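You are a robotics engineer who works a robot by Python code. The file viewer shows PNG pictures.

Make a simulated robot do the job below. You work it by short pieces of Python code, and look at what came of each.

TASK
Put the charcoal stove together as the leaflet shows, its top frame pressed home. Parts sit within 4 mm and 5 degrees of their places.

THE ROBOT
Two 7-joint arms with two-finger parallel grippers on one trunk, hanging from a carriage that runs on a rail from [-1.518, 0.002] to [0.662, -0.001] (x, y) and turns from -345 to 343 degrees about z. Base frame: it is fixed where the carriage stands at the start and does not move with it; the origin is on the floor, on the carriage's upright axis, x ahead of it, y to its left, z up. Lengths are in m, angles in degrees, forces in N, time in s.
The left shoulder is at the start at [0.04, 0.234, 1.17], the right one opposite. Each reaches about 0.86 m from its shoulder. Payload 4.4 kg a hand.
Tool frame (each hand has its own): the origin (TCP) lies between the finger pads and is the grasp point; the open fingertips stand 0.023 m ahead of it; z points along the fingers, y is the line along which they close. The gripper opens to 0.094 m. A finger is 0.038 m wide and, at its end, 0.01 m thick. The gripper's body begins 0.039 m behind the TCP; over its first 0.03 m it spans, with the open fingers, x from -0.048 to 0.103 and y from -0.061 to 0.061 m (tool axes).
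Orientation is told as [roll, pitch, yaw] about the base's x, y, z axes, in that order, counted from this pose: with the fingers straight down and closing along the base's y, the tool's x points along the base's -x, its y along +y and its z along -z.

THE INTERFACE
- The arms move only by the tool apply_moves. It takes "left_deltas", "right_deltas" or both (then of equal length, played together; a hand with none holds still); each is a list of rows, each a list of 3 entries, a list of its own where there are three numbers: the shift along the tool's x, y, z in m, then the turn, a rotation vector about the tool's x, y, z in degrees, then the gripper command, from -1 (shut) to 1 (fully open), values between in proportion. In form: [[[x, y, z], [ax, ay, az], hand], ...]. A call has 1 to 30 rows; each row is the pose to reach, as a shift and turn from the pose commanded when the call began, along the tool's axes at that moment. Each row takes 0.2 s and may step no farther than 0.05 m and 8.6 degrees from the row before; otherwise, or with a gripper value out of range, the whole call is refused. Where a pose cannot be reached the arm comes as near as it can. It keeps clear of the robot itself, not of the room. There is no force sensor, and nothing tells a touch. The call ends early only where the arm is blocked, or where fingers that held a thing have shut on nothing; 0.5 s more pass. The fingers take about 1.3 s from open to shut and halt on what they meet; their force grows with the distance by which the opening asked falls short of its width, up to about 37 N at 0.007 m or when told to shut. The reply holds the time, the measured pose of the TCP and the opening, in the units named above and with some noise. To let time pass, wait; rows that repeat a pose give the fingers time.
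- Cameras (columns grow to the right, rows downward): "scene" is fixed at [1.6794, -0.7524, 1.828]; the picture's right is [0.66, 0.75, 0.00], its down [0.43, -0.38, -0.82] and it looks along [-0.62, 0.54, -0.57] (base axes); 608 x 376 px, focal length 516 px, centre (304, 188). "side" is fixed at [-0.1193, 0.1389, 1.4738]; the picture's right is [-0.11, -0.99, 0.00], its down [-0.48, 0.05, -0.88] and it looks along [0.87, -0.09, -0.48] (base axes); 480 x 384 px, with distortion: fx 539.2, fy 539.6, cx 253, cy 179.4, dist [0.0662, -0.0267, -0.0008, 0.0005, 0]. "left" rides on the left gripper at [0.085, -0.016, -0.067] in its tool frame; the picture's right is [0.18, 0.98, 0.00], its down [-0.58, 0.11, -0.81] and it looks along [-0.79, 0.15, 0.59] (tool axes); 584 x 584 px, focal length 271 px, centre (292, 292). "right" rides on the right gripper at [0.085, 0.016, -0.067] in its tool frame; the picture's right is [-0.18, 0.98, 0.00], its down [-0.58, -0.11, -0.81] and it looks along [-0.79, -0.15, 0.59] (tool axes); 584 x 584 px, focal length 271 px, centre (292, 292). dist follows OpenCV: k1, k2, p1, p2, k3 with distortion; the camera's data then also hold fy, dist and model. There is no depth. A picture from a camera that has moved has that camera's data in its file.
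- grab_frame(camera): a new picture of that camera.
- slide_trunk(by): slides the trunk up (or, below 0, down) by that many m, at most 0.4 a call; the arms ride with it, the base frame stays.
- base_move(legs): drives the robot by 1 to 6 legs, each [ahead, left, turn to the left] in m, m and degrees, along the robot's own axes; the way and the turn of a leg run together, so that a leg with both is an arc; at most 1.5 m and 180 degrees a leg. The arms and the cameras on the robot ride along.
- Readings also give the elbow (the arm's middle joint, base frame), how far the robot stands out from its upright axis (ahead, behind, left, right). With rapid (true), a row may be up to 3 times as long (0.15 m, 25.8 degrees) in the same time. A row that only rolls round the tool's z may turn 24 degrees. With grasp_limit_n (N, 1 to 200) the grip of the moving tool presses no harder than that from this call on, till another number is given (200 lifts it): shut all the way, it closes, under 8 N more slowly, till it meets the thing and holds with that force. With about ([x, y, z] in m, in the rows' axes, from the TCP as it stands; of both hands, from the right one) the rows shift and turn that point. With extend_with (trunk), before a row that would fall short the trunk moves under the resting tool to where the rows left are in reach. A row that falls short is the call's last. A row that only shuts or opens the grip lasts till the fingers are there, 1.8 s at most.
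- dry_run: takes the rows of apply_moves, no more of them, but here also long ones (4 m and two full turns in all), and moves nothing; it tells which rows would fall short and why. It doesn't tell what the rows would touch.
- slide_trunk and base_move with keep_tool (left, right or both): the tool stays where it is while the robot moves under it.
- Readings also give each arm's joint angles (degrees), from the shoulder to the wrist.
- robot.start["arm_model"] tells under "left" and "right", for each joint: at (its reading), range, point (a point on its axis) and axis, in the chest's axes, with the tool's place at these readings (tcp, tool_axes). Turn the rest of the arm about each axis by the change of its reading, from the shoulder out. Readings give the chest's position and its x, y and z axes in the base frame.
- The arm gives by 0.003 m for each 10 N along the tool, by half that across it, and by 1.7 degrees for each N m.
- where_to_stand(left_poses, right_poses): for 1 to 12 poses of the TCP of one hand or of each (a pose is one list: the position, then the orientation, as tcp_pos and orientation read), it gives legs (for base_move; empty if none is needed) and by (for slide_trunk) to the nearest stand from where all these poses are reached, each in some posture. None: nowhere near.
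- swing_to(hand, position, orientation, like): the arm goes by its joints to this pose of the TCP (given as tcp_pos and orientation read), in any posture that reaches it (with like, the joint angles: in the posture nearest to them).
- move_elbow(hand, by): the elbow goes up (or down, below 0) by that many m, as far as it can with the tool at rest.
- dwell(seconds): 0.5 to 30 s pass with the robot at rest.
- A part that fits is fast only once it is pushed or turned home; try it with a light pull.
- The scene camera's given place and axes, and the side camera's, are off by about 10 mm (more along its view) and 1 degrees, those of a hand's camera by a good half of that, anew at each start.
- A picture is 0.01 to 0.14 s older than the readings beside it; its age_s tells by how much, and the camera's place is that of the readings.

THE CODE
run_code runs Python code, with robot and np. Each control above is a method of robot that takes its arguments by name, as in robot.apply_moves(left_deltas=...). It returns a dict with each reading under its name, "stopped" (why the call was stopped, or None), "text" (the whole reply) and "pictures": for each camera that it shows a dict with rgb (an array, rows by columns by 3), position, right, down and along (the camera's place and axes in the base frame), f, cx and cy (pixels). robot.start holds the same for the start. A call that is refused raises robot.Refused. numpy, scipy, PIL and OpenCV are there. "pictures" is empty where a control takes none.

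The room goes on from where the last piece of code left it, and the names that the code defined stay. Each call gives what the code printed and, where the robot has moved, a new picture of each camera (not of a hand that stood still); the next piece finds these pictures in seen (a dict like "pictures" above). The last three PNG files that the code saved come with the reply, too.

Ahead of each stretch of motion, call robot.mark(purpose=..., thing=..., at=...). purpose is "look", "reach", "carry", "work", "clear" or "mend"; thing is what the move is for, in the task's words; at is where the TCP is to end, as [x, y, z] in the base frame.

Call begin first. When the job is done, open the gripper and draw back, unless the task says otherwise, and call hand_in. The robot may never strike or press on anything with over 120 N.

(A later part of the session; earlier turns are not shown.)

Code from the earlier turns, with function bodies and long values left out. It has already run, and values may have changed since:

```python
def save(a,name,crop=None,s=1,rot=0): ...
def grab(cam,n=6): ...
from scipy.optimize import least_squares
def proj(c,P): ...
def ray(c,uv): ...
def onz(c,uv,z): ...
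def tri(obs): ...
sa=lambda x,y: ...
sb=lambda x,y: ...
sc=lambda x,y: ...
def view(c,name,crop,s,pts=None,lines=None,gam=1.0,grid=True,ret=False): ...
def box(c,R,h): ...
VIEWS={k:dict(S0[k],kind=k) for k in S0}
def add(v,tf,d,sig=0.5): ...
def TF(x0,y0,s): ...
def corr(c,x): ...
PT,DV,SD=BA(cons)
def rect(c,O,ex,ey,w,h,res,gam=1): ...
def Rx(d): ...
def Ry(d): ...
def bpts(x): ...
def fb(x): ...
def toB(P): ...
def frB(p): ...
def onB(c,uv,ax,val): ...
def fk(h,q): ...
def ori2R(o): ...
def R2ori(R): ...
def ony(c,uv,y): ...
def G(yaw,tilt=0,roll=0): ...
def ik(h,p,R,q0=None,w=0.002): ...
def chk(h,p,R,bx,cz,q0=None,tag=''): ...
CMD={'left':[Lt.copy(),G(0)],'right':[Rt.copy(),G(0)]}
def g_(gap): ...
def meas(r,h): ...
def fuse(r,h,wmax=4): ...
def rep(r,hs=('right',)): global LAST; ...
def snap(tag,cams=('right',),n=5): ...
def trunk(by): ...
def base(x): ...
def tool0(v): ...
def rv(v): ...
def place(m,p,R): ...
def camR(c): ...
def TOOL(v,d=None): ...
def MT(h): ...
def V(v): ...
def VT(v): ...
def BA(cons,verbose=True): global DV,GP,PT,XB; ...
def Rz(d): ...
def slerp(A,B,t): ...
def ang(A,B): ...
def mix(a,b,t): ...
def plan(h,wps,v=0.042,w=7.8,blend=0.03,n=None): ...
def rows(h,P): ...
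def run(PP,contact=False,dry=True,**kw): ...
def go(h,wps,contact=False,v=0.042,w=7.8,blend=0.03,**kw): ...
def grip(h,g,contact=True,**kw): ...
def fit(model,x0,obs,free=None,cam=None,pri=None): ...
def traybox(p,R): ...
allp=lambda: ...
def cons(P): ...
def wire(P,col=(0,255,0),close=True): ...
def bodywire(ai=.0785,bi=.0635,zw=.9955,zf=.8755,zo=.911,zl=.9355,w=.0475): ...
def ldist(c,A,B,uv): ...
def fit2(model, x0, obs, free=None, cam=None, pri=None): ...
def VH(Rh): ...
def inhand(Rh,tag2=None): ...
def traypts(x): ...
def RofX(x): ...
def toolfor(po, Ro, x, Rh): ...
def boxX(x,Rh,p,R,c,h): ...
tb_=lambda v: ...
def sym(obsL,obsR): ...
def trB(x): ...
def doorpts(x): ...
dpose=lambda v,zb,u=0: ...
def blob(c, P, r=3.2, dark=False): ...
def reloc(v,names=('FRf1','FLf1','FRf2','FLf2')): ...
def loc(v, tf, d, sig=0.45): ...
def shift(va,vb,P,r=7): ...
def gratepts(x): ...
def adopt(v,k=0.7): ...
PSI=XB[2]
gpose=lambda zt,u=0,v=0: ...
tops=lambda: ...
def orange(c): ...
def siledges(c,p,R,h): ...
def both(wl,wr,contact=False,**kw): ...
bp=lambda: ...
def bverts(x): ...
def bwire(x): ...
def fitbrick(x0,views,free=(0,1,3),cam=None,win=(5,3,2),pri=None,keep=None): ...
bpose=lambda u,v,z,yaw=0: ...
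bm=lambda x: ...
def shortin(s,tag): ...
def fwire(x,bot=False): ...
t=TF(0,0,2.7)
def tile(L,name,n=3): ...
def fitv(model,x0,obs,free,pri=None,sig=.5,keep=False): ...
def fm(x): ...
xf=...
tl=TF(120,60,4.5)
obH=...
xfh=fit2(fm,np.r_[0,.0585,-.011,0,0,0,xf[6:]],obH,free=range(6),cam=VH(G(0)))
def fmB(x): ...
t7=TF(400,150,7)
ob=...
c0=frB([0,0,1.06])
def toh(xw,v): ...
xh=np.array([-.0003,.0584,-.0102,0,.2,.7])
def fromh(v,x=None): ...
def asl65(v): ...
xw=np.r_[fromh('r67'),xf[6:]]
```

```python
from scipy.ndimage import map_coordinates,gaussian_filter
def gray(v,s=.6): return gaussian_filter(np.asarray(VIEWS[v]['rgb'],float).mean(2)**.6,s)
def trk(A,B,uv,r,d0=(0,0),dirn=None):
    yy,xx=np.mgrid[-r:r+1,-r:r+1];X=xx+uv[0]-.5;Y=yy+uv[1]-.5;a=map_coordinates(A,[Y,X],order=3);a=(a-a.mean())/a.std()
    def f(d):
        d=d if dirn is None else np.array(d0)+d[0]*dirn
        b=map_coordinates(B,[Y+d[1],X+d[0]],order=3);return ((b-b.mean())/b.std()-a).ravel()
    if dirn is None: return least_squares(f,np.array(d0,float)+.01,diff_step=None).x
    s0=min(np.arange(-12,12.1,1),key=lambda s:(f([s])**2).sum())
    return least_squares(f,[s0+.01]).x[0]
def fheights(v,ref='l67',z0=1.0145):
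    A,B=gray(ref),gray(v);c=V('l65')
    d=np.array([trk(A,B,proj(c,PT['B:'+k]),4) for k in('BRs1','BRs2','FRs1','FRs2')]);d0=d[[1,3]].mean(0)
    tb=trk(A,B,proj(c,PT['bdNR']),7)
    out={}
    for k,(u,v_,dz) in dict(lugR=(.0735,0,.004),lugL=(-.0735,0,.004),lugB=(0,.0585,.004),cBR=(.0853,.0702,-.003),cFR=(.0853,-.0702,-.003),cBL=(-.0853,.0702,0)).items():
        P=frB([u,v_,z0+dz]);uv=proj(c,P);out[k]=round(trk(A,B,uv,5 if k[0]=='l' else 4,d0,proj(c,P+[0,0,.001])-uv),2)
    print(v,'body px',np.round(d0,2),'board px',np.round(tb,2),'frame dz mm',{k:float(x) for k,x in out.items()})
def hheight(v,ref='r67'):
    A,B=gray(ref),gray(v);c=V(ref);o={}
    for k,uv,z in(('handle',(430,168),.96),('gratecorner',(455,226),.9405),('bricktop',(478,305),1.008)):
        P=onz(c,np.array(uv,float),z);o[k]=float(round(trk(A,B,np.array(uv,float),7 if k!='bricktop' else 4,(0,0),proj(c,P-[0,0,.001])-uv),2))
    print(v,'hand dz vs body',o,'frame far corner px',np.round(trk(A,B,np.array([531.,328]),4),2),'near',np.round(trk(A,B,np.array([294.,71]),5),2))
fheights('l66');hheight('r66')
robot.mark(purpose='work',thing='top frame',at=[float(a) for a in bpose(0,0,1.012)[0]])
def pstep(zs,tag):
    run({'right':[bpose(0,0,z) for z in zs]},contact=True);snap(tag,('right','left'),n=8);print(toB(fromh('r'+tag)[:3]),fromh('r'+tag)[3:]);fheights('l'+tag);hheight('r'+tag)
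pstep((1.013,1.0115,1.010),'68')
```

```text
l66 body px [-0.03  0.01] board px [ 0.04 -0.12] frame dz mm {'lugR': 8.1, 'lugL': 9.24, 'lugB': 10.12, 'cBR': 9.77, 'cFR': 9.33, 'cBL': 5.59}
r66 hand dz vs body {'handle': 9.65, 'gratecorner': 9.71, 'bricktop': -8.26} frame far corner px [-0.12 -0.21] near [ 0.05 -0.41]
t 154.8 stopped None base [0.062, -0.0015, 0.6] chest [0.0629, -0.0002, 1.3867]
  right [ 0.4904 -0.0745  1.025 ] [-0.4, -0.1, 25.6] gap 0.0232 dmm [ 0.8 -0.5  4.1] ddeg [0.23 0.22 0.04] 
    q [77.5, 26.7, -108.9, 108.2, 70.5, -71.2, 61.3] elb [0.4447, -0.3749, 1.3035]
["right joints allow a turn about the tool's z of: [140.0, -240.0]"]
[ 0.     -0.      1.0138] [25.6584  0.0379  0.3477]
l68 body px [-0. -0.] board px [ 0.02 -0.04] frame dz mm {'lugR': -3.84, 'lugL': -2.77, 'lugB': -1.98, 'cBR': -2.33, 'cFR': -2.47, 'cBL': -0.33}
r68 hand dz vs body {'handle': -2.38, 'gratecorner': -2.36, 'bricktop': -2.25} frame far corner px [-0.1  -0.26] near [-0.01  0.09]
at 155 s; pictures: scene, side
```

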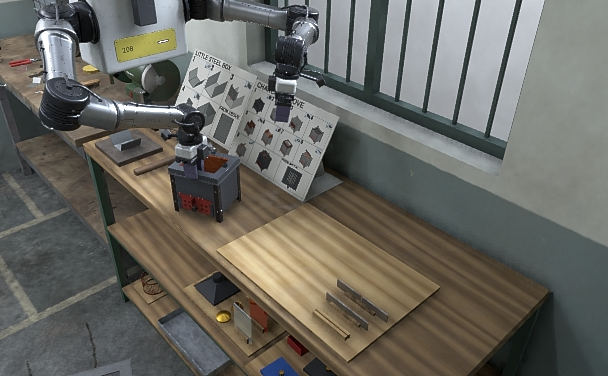

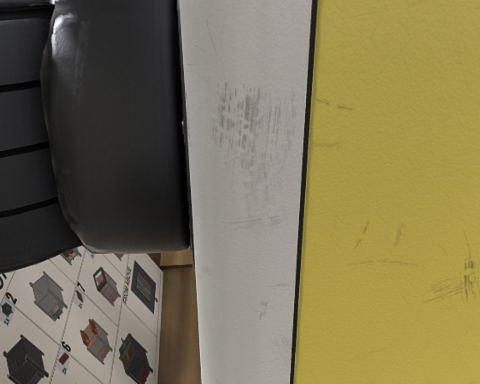

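```python
pstep((1.008,1.006,1.004,1.002,1.001),'69')
view(V('r69'),'a.png',(280,130,584,350),5,gam=.6)
view(asl65('l69'),'b.png',(170,90,350,320),6,gam=.7,lines=fwire(np.r_[frB([0,0,1.012]),PSI,0,0,xf[6:]]))
```

```text
t 156.0 stopped None base [0.062, -0.0015, 0.6] chest [0.0632, -0.0014, 1.3885]
  right [ 0.4892 -0.0749  1.0225] [-0.3, -0.2, 25.5] gap 0.0232 dmm [-0.4 -0.9 10.6] ddeg [ 0.36  0.17 -0.06] 
    q [77.2, 26.7, -108.7, 108.0, 70.4, -71.1, 61.3] elb [0.4408, -0.374, 1.3016]
["right joints allow a turn about the tool's z of: [140.0, -240.0]"]
[-0.0009 -0.0004  1.0129] [25.5412  0.0433  0.4566]
l69 body px [-0.71 -0.42] board px [-0.26 -0.56] frame dz mm {'lugR': -4.23, 'lugL': -1.44, 'lugB': -2.01, 'cBR': -3.1, 'cFR': -3.79, 'cBL': -0.15}
r69 hand dz vs body {'handle': -3.82, 'gratecorner': -3.61, 'bricktop': -8.21} frame far corner px [-0.02 -1.07] near [-1.02 -0.18]
at 156 s; pictures: scene, side, a.png, b.png
```

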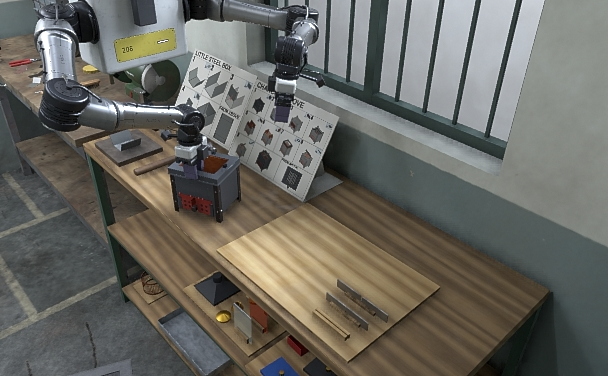

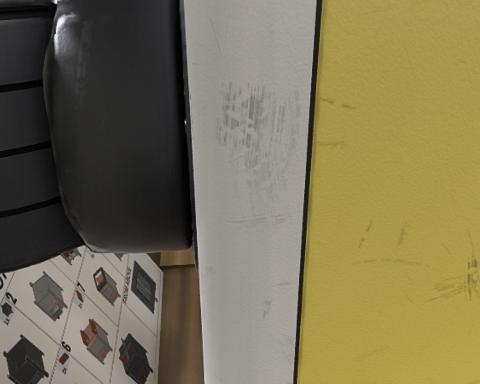

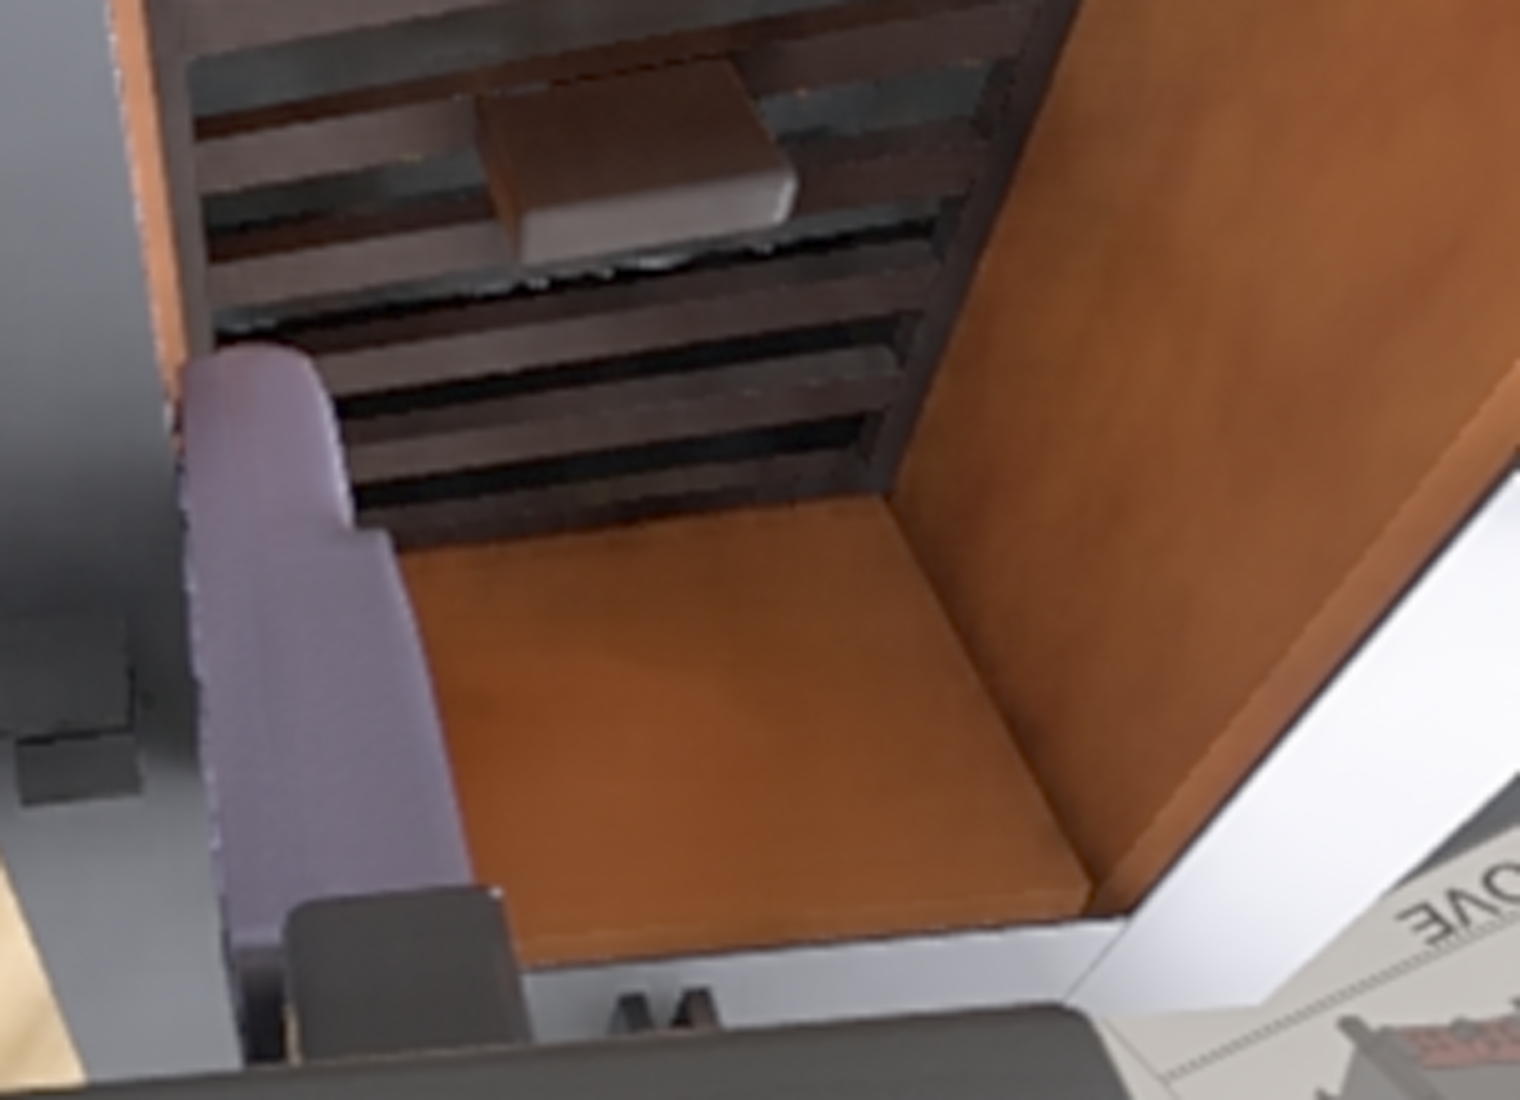

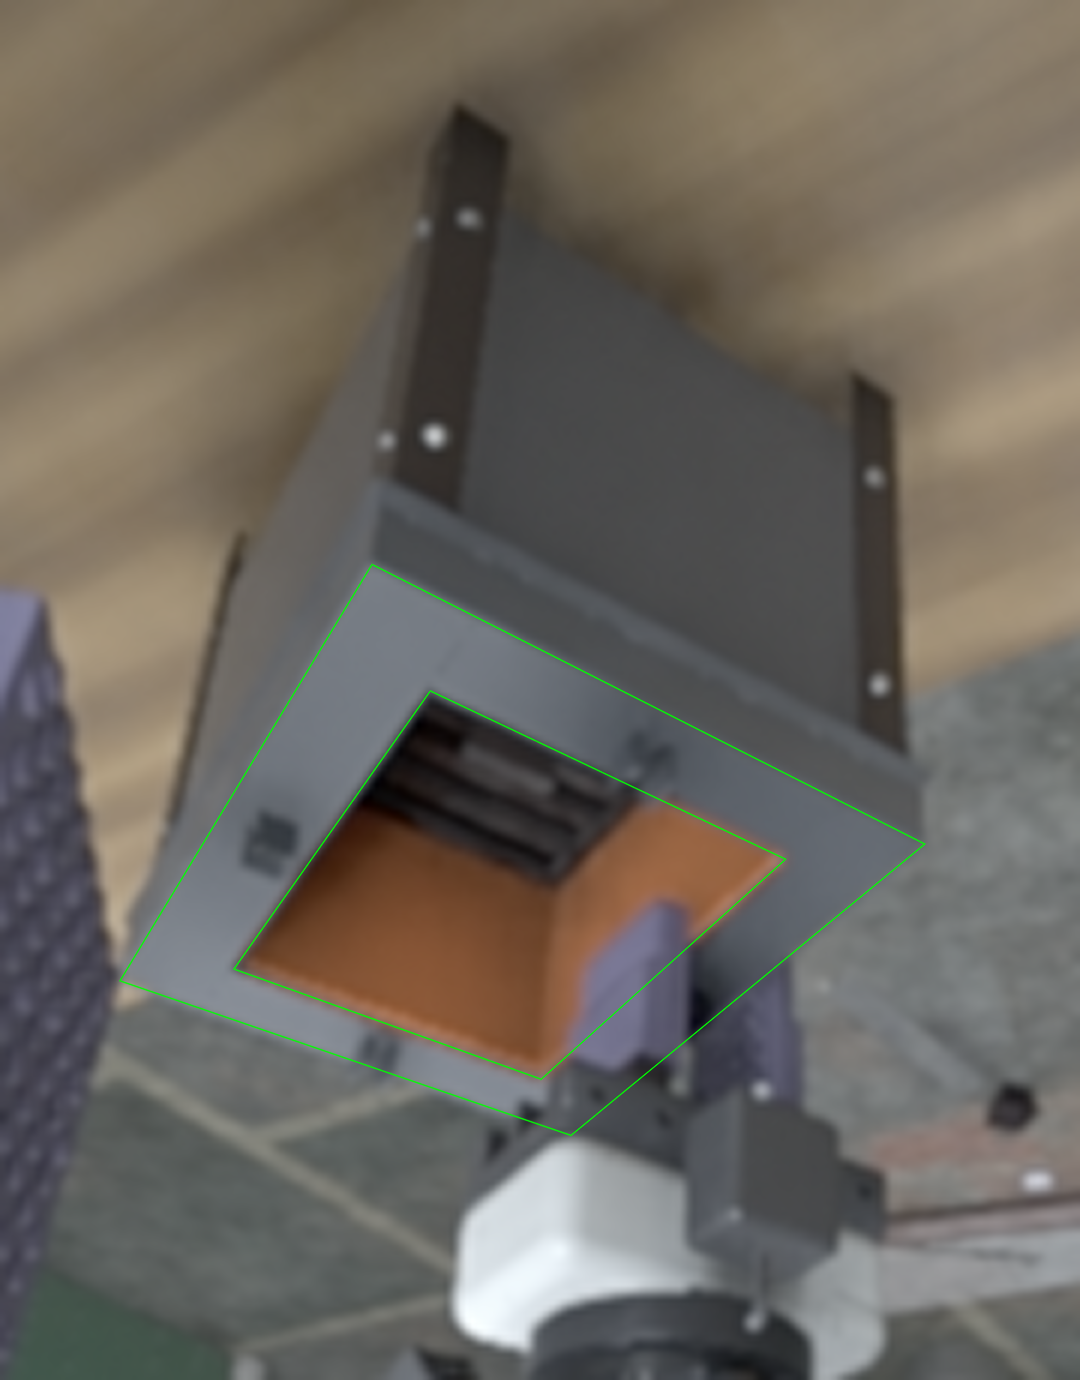

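```python
robot.mark(purpose='work',thing='top frame',at=[float(a) for a in bpose(0,0,1.014)[0]])
pstep((1.005,1.009,1.012,1.0138),'70')
view(V('r70'),'a.png',(280,130,584,350),5,gam=.6)
tile([(k,450,255,80,6,.6,{}) for k in('r67','r68','r69','r70')],'b.png',4)
```

```text
t 157.1 stopped None base [0.0621, -0.0015, 0.6] chest [0.0629, 0.001, 1.3871]
  right [ 0.4892 -0.0739  1.0262] [-0.9, -0.2, 25.7] gap 0.0232 dmm [-0.4  0.1  1.5] ddeg [-0.18 -0.09  0.13] 
    q [77.6, 26.8, -108.6, 108.6, 70.2, -71.8, 61.7] elb [0.4425, -0.3736, 1.3022]
["right joints allow a turn about the tool's z of: [140.0, -240.0]"]
[-0.0002 -0.      1.0149] [25.6312 -0.0875 -0.088 ]
l70 body px [-0.06 -0.01] board px [-0.15 -0.17] frame dz mm {'lugR': -1.22, 'lugL': -0.53, 'lugB': -0.35, 'cBR': -0.65, 'cFR': -0.71, 'cBL': -0.34}
r70 hand dz vs body {'handle': -0.82, 'gratecorner': -0.85, 'bricktop': -7.97} frame far corner px [ 0.08 -1.  ] near [-0.64  0.01]
at 157 s; pictures: scene, right, side, a.png, b.png
```

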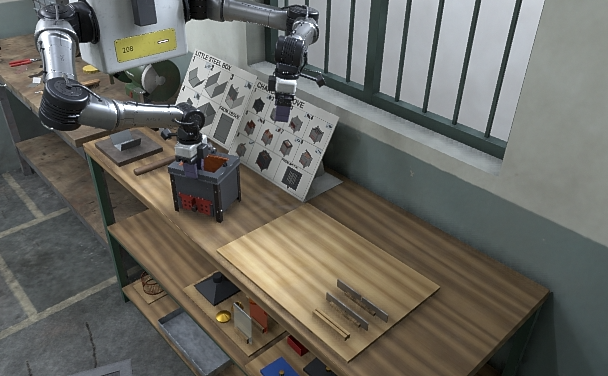

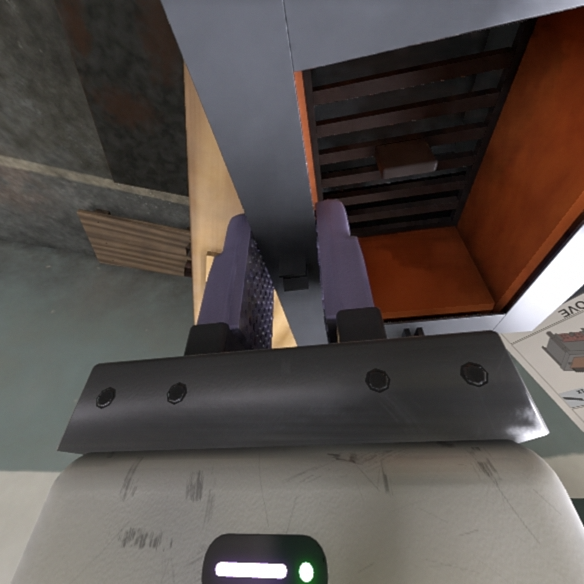

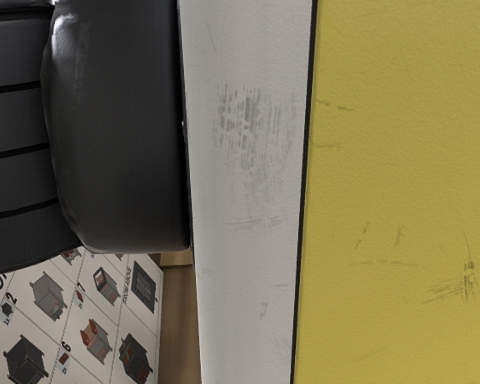

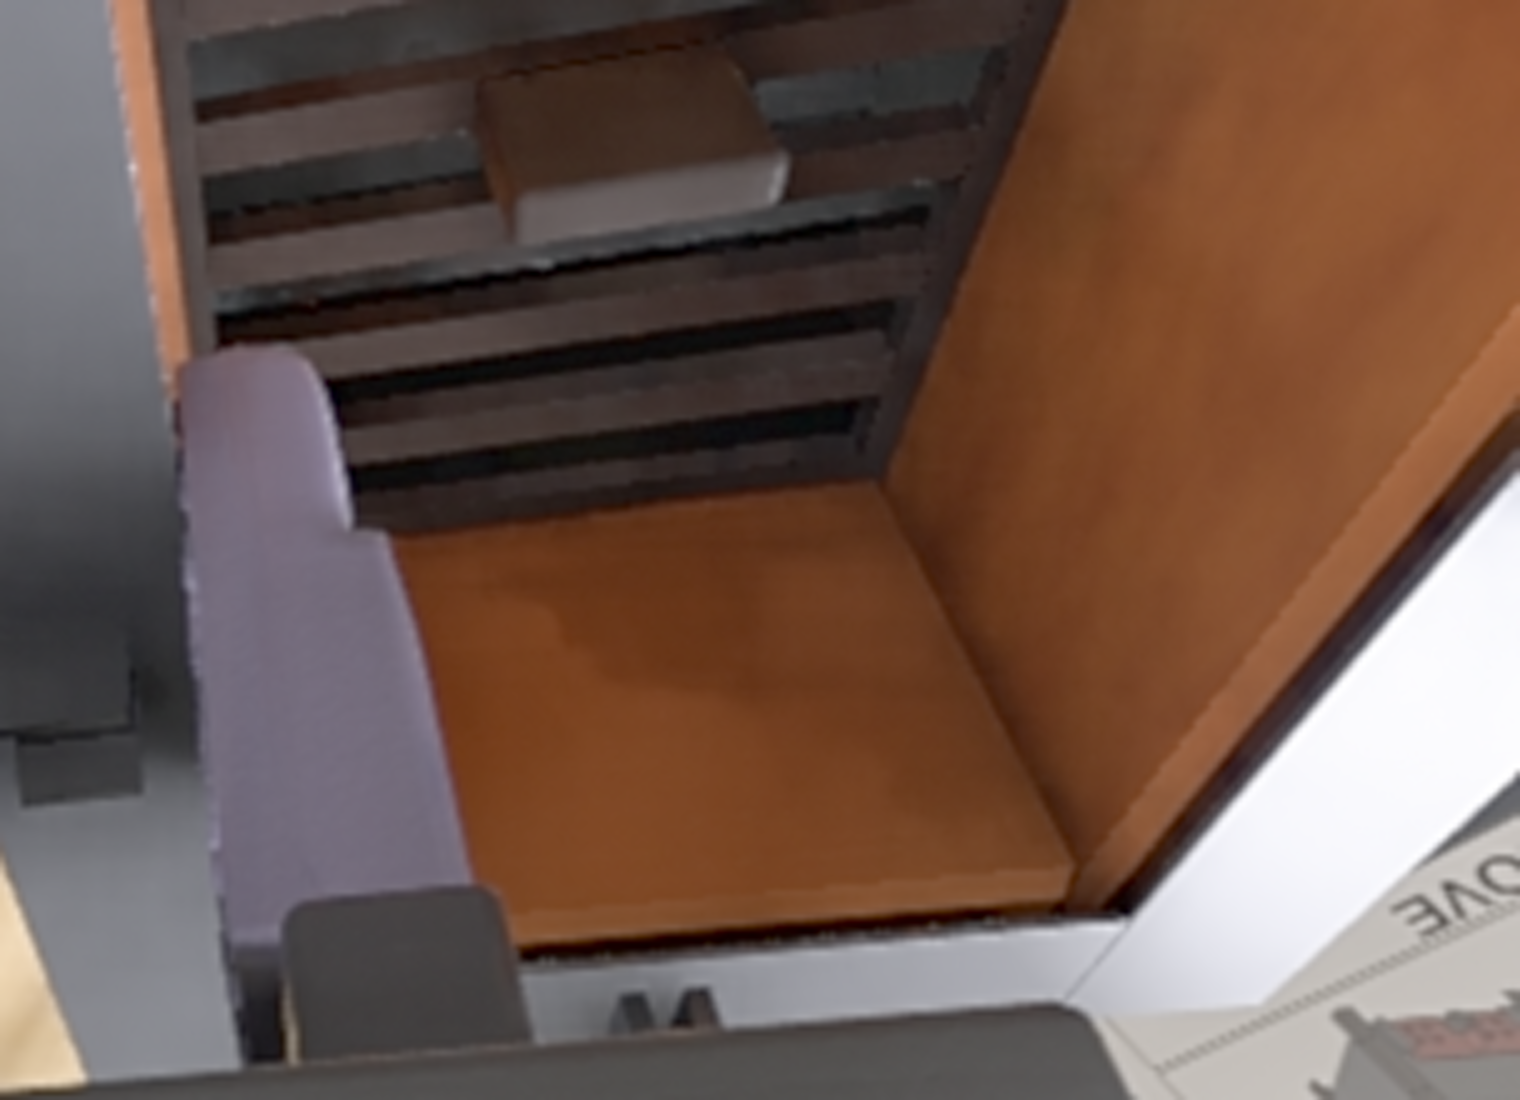

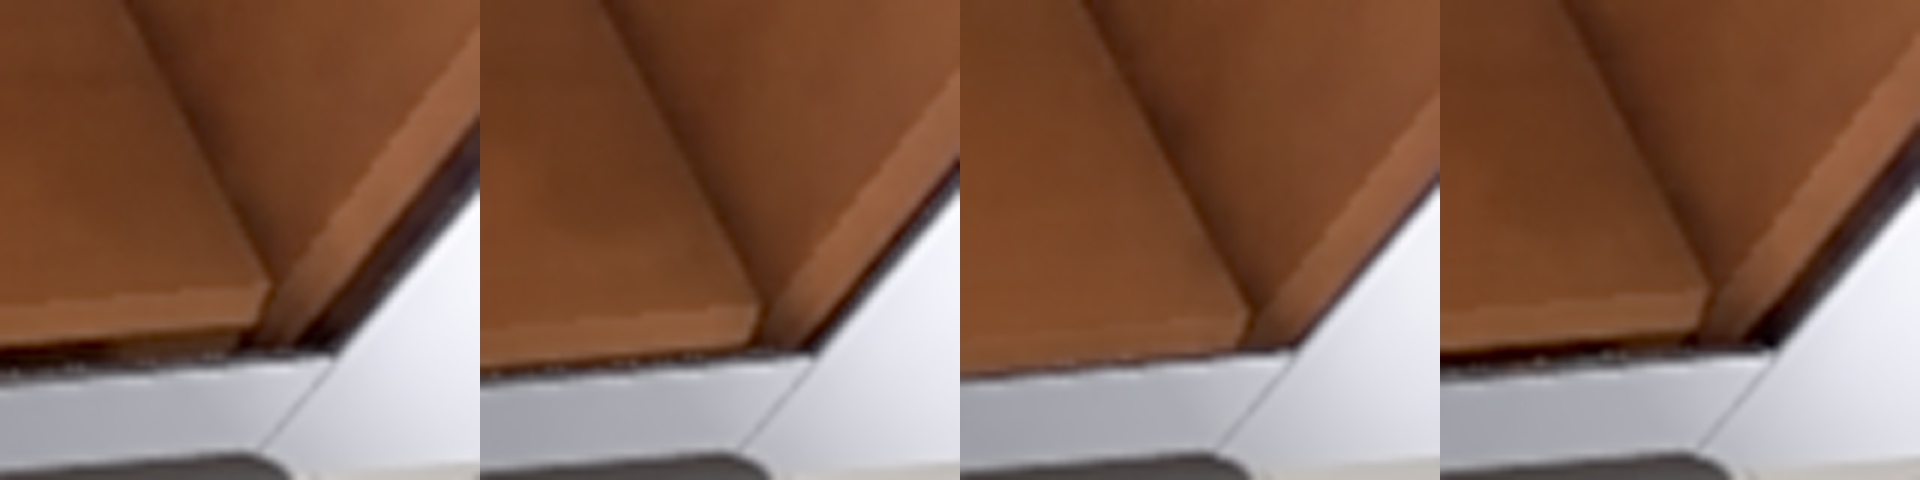

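```python
robot.mark(purpose='work',thing='top frame',at=[float(a) for a in bpose(0,0,1.011)[0]])
run({'right':[bpose(0,0,z) for z in(1.019,1.027,1.034,1.036,1.034,1.030,1.026,1.021,1.017,1.014,1.011)]},contact=True)
snap('71',('right','left'),n=8);fheights('l71');hheight('r71')
z71=fromh('r71')[2];print(z71)
if z71<1.0165:
    pstep((1.007,1.003,1.000,.997,.995,.9935,.9935,.9935),'72')
tile([(k,450,255,80,6,.6,{}) for k in('r68','r69','r71','r72')],'b.png',4)
```

```text
t 159.6 stopped None base [0.062, -0.0015, 0.6] chest [0.0627, 0.0011, 1.3869]
  right [ 0.4893 -0.0741  1.0243] [-0.5, -0.2, 25.6] gap 0.0232 dmm [-0.3 -0.1  2.4] ddeg [0.18 0.09 0.04] 
    q [77.9, 26.6, -109.2, 108.2, 70.6, -71.0, 61.5] elb [0.445, -0.3757, 1.3042]
["right joints allow a turn about the tool's z of: [140.0, -240.0]"]
l71 body px [0.19 0.01] board px [ 0.35 -0.05] frame dz mm {'lugR': -3.2, 'lugL': -2.16, 'lugB': -2.1, 'cBR': -2.2, 'cFR': -2.2, 'cBL': -0.39}
r71 hand dz vs body {'handle': -1.97, 'gratecorner': -1.89, 'bricktop': -1.87} frame far corner px [ 0.01 -1.07] near [-0.22  1.23]
1.013640788987204
t 161.3 stopped None base [0.0621, -0.0015, 0.6] chest [0.0637, -0.0006, 1.3873]
  right [ 0.4902 -0.0742  1.0198] [-0.2, -0.3, 25.7] gap 0.0236 dmm [ 0.6 -0.2 15.4] ddeg [0.49 0.13 0.14] 
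    q [77.2, 26.6, -109.0, 107.8, 70.2, -70.7, 61.2] elb [0.4433, -0.3736, 1.3009]
["right joints allow a turn about the tool's z of: [150.0, -240.0]"]
[-0.0004 -0.0004  1.0101] [25.6366 -0.0541  0.5324]
l72 body px [-0.99 -0.45] board px [-0.37 -0.48] frame dz mm {'lugR': -4.3, 'lugL': -1.48, 'lugB': -2.14, 'cBR': -2.27, 'cFR': -3.52, 'cBL': -0.12}
r72 hand dz vs body {'handle': -5.68, 'gratecorner': -5.31, 'bricktop': -10.17} frame far corner px [2.68 1.78] near [-0.72 -0.18]
at 161 s; pictures: scene, right, side, b.png
```

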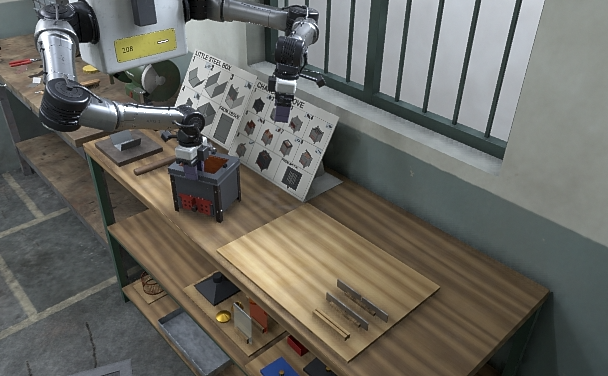

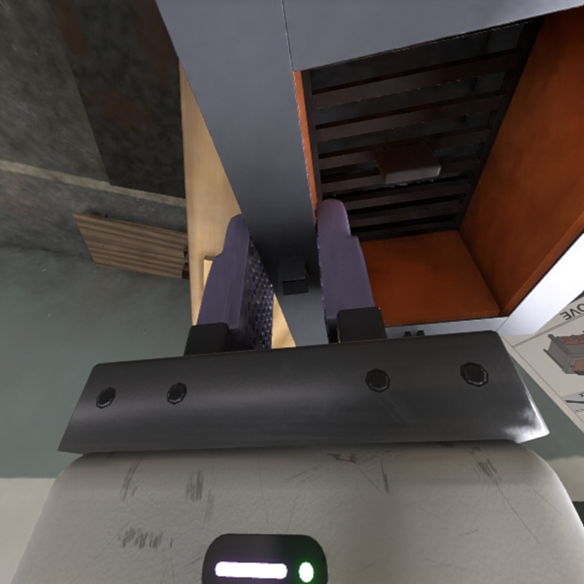

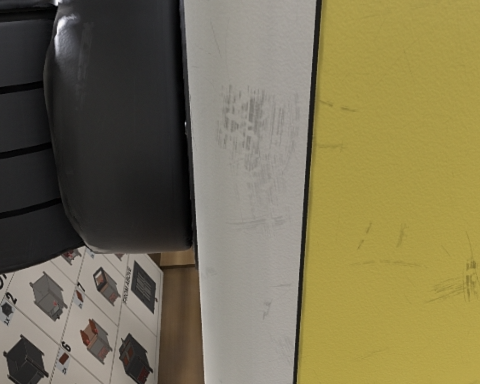

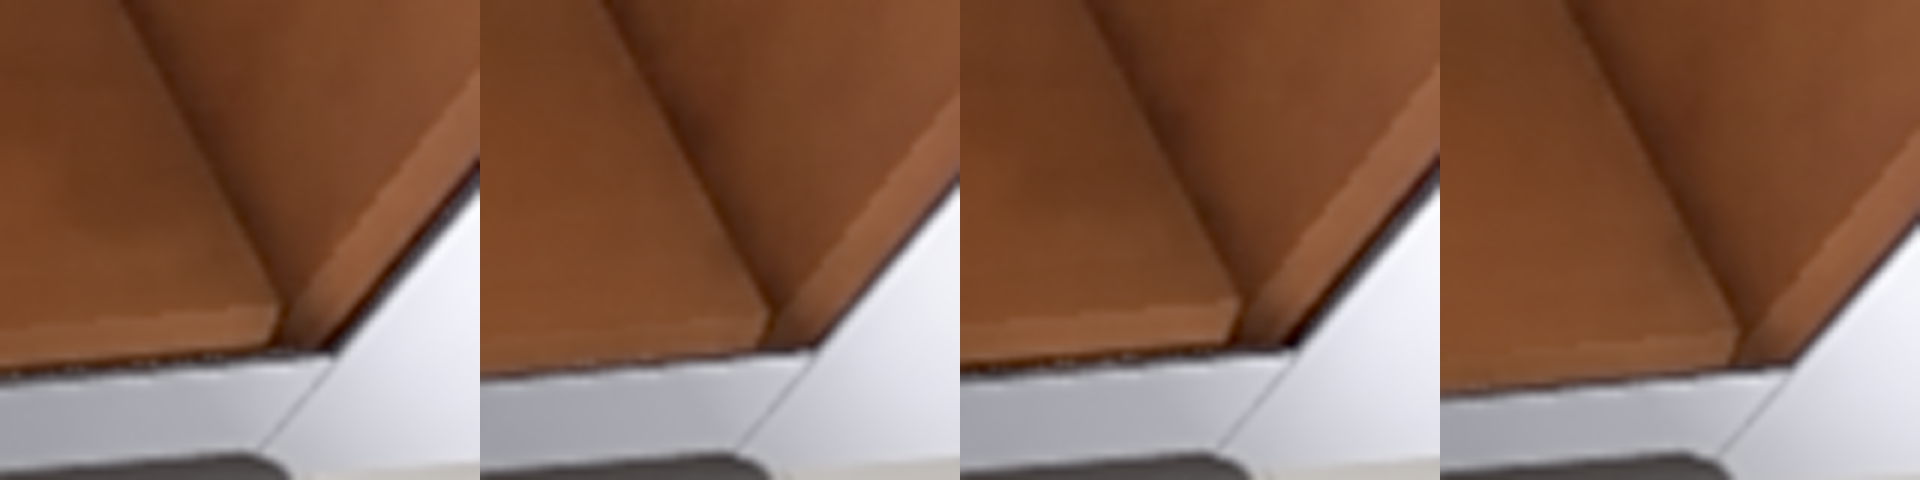

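```python
robot.mark(purpose='work',thing='top frame',at=[float(a) for a in bpose(0,0,1.0125)[0]])
pstep((.999,1.005,1.009,1.0112,1.0125),'73')
tile([(k,450,255,80,6,.6,{}) for k in('r70','r71','r72','r73')],'b.png',4)
view(V('r73'),'a.png',(0,0,584,380),2.7,gam=.6)
```

```text
t 162.7 stopped None base [0.0621, -0.0015, 0.6] chest [0.0626, -0.0005, 1.3872]
  right [ 0.4892 -0.0739  1.0247] [-1.0, -0.3, 25.6] gap 0.0229 dmm [-0.4  0.1  1.3] ddeg [-0.23 -0.22  0.03] 
    q [77.7, 26.7, -108.8, 108.4, 70.3, -71.6, 61.7] elb [0.4397, -0.3787, 1.3014]
["right joints allow a turn about the tool's z of: [140.0, -240.0]"]
[-0.     -0.0001  1.0147] [25.655  -0.144  -0.1477]
l73 body px [ 0.   -0.08] board px [-0.02 -0.31] frame dz mm {'lugR': -0.03, 'lugL': 1.3, 'lugB': 1.83, 'cBR': 1.06, 'cFR': 0.96, 'cBL': 0.23}
r73 hand dz vs body {'handle': -1.11, 'gratecorner': -0.74, 'bricktop': -9.8} frame far corner px [2.39 1.93] near [-0.77 -0.35]
at 163 s; pictures: scene, right, side, b.png, a.png
```

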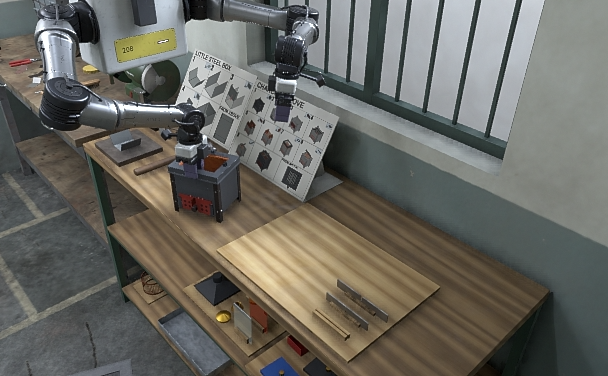

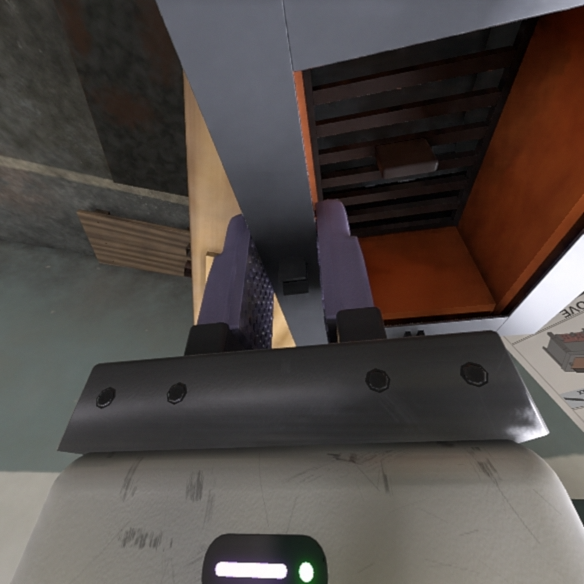

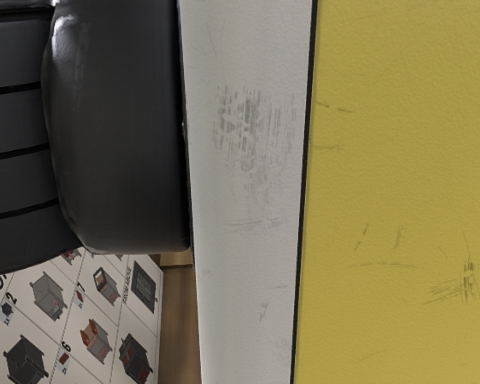

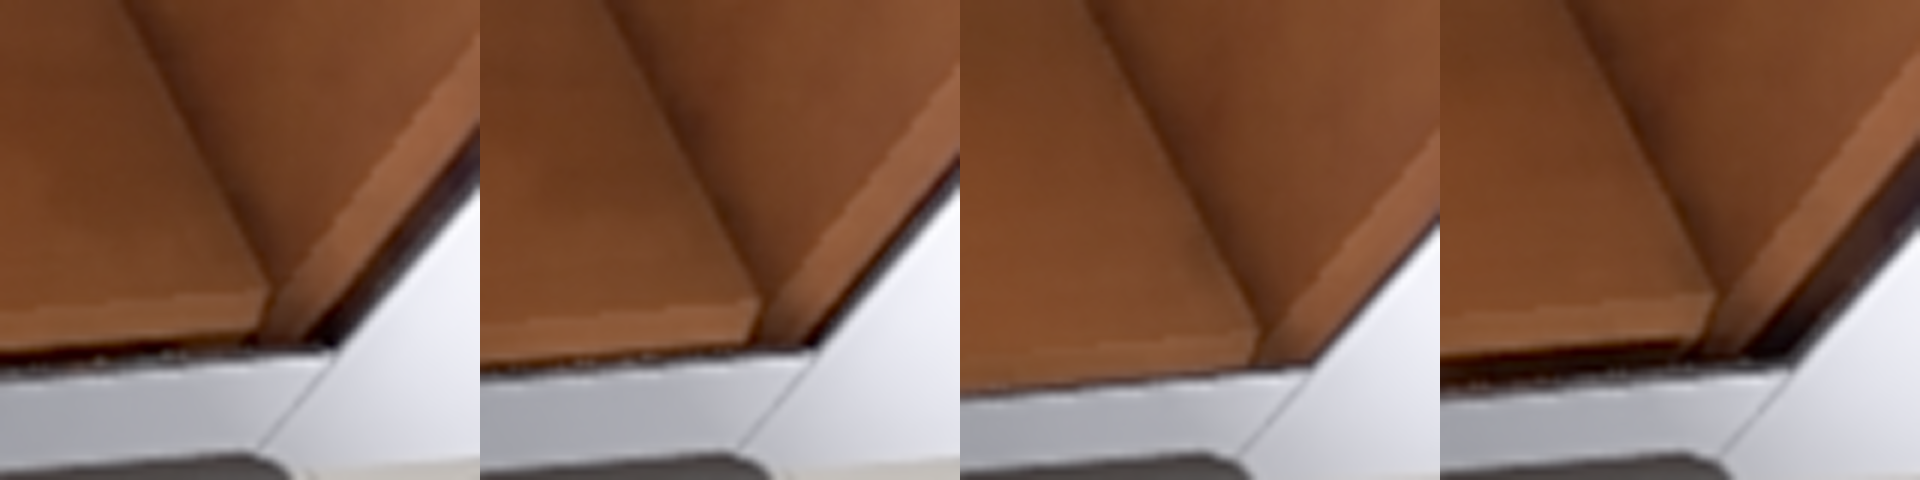

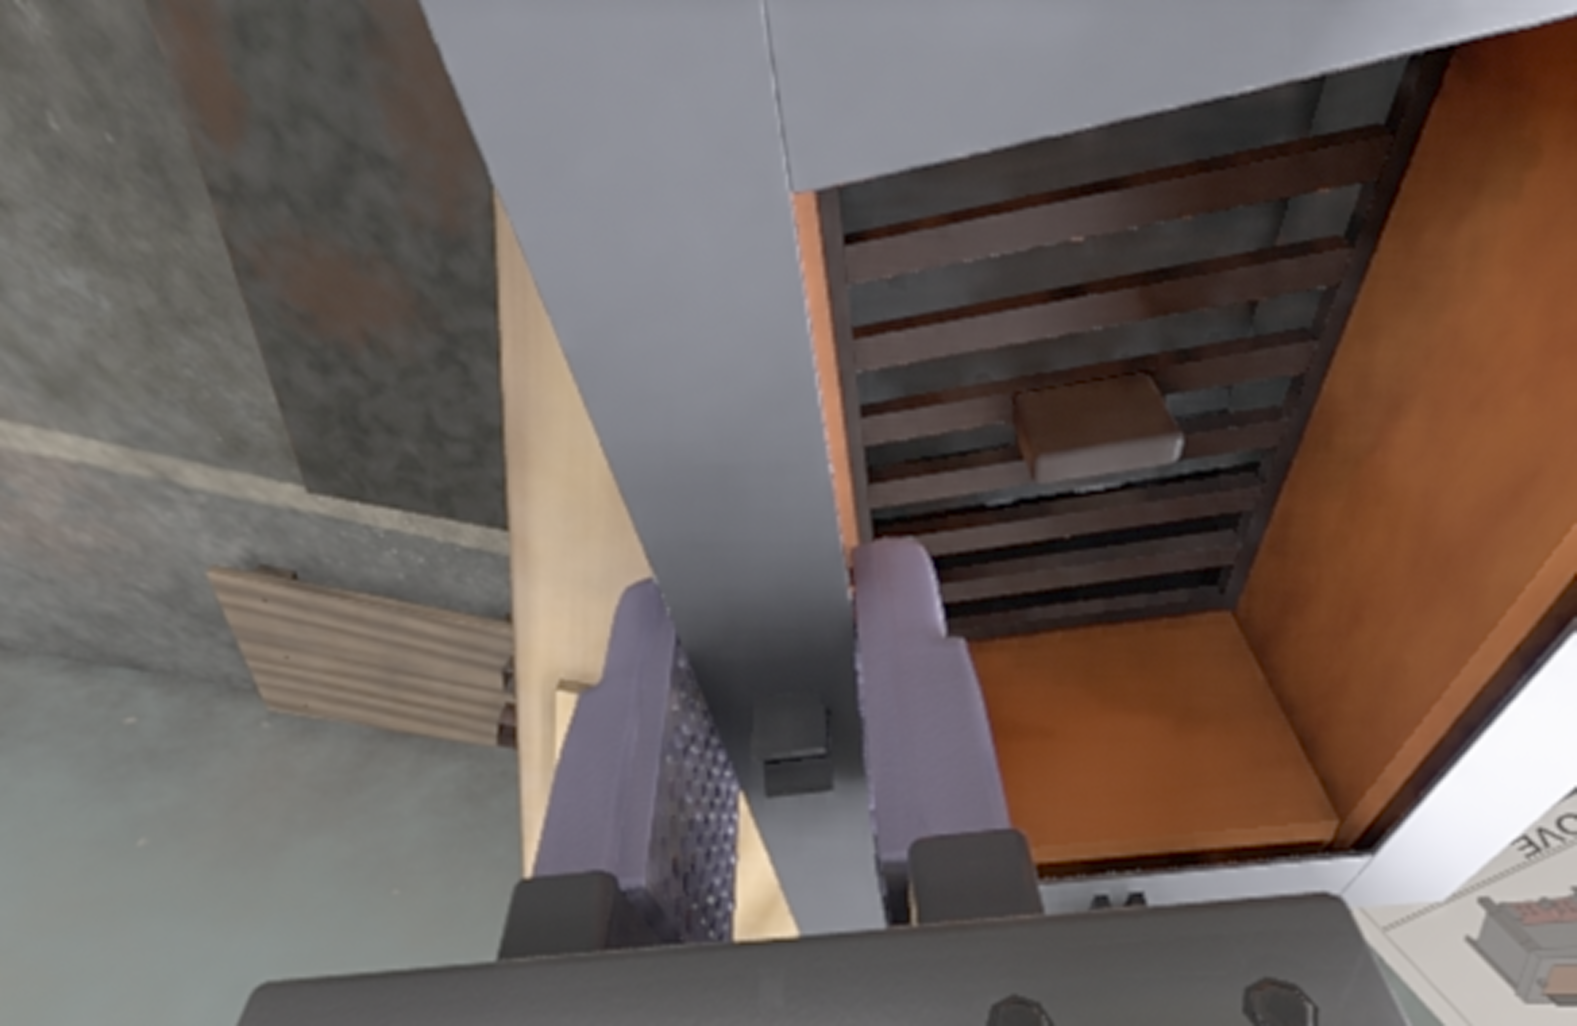

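```python
x73=fit2(fm,xfh,[('r73',t,[('iNR',(791.5,191.5)),('iFL',(1371,855)),('FL',(1448,900)),(('NR','FR'),(421,1)),(('NR','FR'),(652,572)),(('NR','FR'),(799,932)),(('iNR','iFR'),(842,555)),(('iNR','iNL'),(1576,16)),(('iNR','iNL'),(1292,83)),(('iNL','iFL'),(1576,619))])],free=range(6),cam=VH(G(0)))
print(x73[:6]-xfh[:6])
xh=xh+np.r_[(x73-xfh)[:3],0,0,0];print(xh)
robot.mark(purpose='work',thing='top frame',at=[float(a) for a in bpose(0,0,1.0104)[0]])
run({'right':[bpose(0,0,z) for z in(1.020,1.028,1.034,1.036,1.034,1.030,1.026,1.021,1.016,1.012,1.0095)]},contact=True)
snap('74',('right','left'),n=8);fheights('l74');hheight('r74');print(fromh('r74'))
tile([(k,450,255,80,6,.6,{}) for k in('r68','r71','r72','r74')],'b.png',4)
```

```text
fit [-0.0009  0.0583 -0.0082  0.1237  0.1194  0.6338  0.0853  0.0702  0.0616  0.0467  0.0168  0.0204  0.0035] 
 +- [0.0001 0.0001 0.0001 0.0492 0.1615 0.2006] 
 res [-0.5  1.4  0.6 -0.  -1.9  0.3  0.3  0.4 -0.1  0.6  0.7  1.1  0.9]
[-0.0006 -0.0001  0.002   0.1136 -0.2763 -0.3286]
[-0.0009  0.0583 -0.0082  0.      0.2     0.7   ]
t 165.2 stopped None base [0.0621, -0.0015, 0.6] chest [0.0639, 0.0002, 1.3867]
  right [ 0.4897 -0.0729  1.0209] [-0.2, -0.3, 25.7] gap 0.0229 dmm [-0.4  0.8  2.5] ddeg [0.49 0.13 0.14] 
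    q [77.4, 26.6, -109.1, 107.7, 70.3, -70.6, 61.1] elb [0.4435, -0.3749, 1.301]
["right joints allow a turn about the tool's z of: [140.0, -240.0]"]
l74 body px [-0.44 -0.39] board px [-0.06 -0.39] frame dz mm {'lugR': -3.33, 'lugL': -1.8, 'lugB': -1.92, 'cBR': -2.27, 'cFR': -3.65, 'cBL': 0.06}
r74 hand dz vs body {'handle': -3.94, 'gratecorner': -3.83, 'bricktop': -10.1} frame far corner px [2.6 2.2] near [-0.82 -0.09]
[ 0.4639 -0.021   1.0127 25.7458 -0.1384  0.5406]
at 165 s; pictures: scene, right, side, b.png
```

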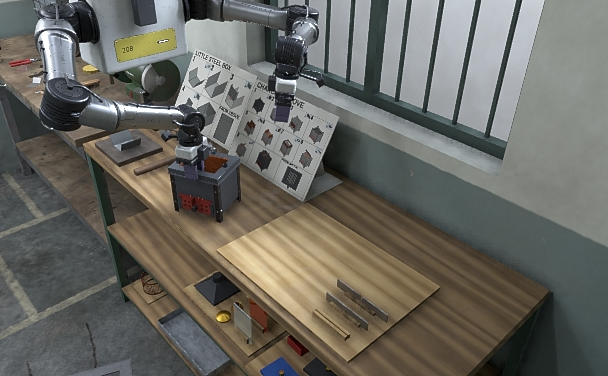

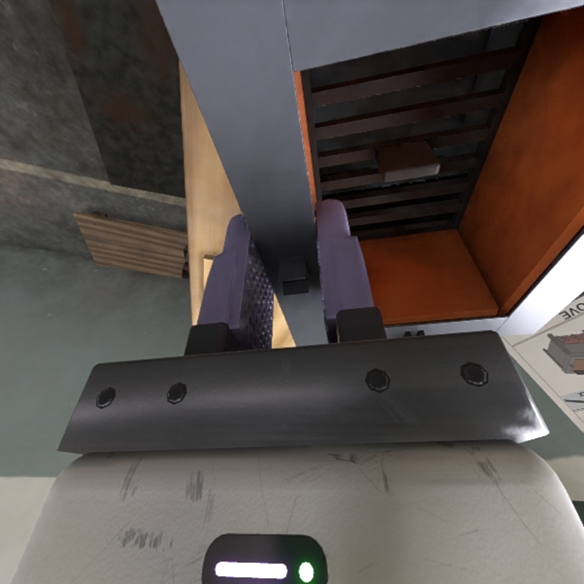

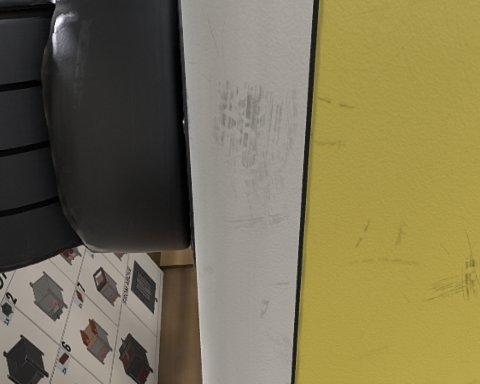

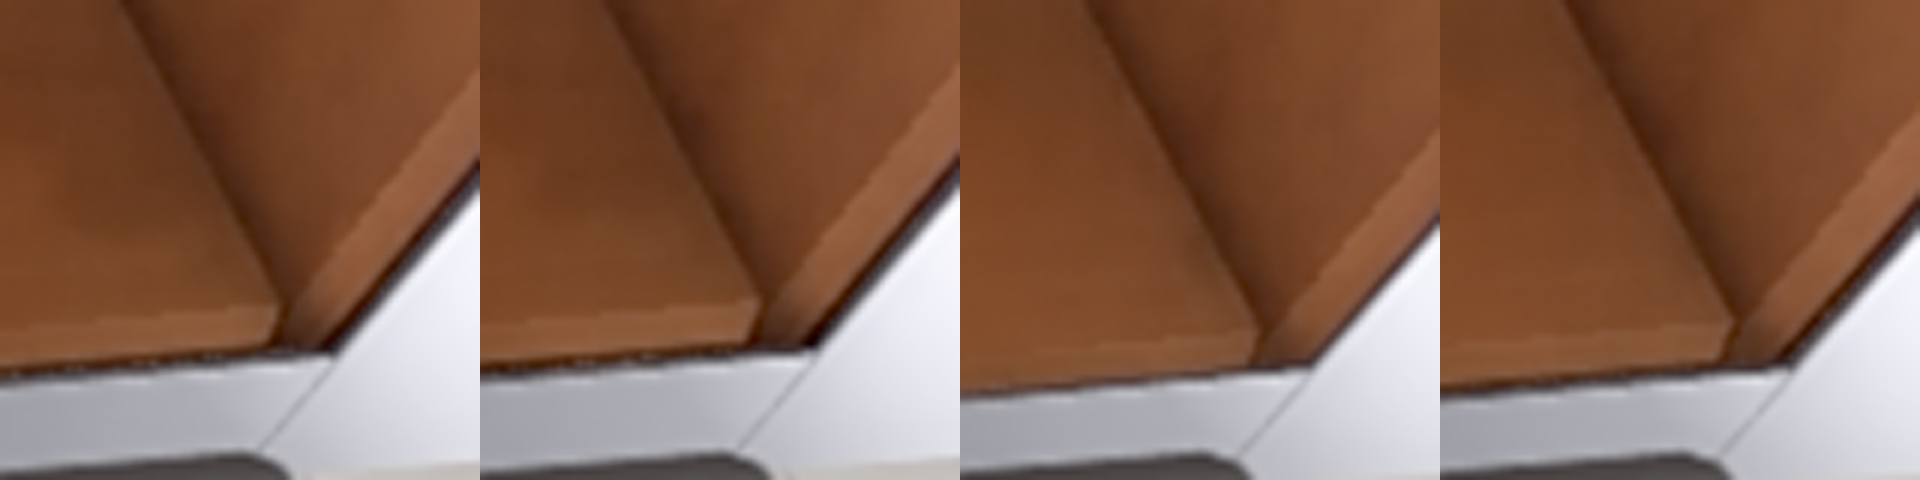

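```python
pstep((1.006,1.002,.9995,.9985,.9985,1.002,1.006,1.0095),'75')
tile([(k,450,255,80,6,.6,{}) for k in('r69','r72','r74','r75')],'b.png',4)
```

```text
t 166.9 stopped None base [0.0621, -0.0015, 0.6] chest [0.0639, 0.0002, 1.3862]
  right [ 0.4904 -0.0747  1.0188] [-0.2, -0.2, 25.7] gap 0.0231 dmm [ 0.3 -1.   0.4] ddeg [0.45 0.22 0.14] 
    q [77.1, 26.7, -108.9, 107.8, 70.2, -70.8, 61.1] elb [0.4422, -0.3763, 1.3013]
["right joints allow a turn about the tool's z of: [140.0, -240.0]"]
[-0.     -0.0005  1.0108] [25.7036 -0.0308  0.5795]
l75 body px [-0.28 -0.06] board px [-0.03 -0.26] frame dz mm {'lugR': -4.2, 'lugL': -2.68, 'lugB': -2.43, 'cBR': -2.99, 'cFR': -4.58, 'cBL': -0.55}
r75 hand dz vs body {'handle': -5.62, 'gratecorner': -5.27, 'bricktop': -10.18} frame far corner px [3.09 1.78] near [-1.08 -0.25]
at 167 s; pictures: scene, side, b.png
```

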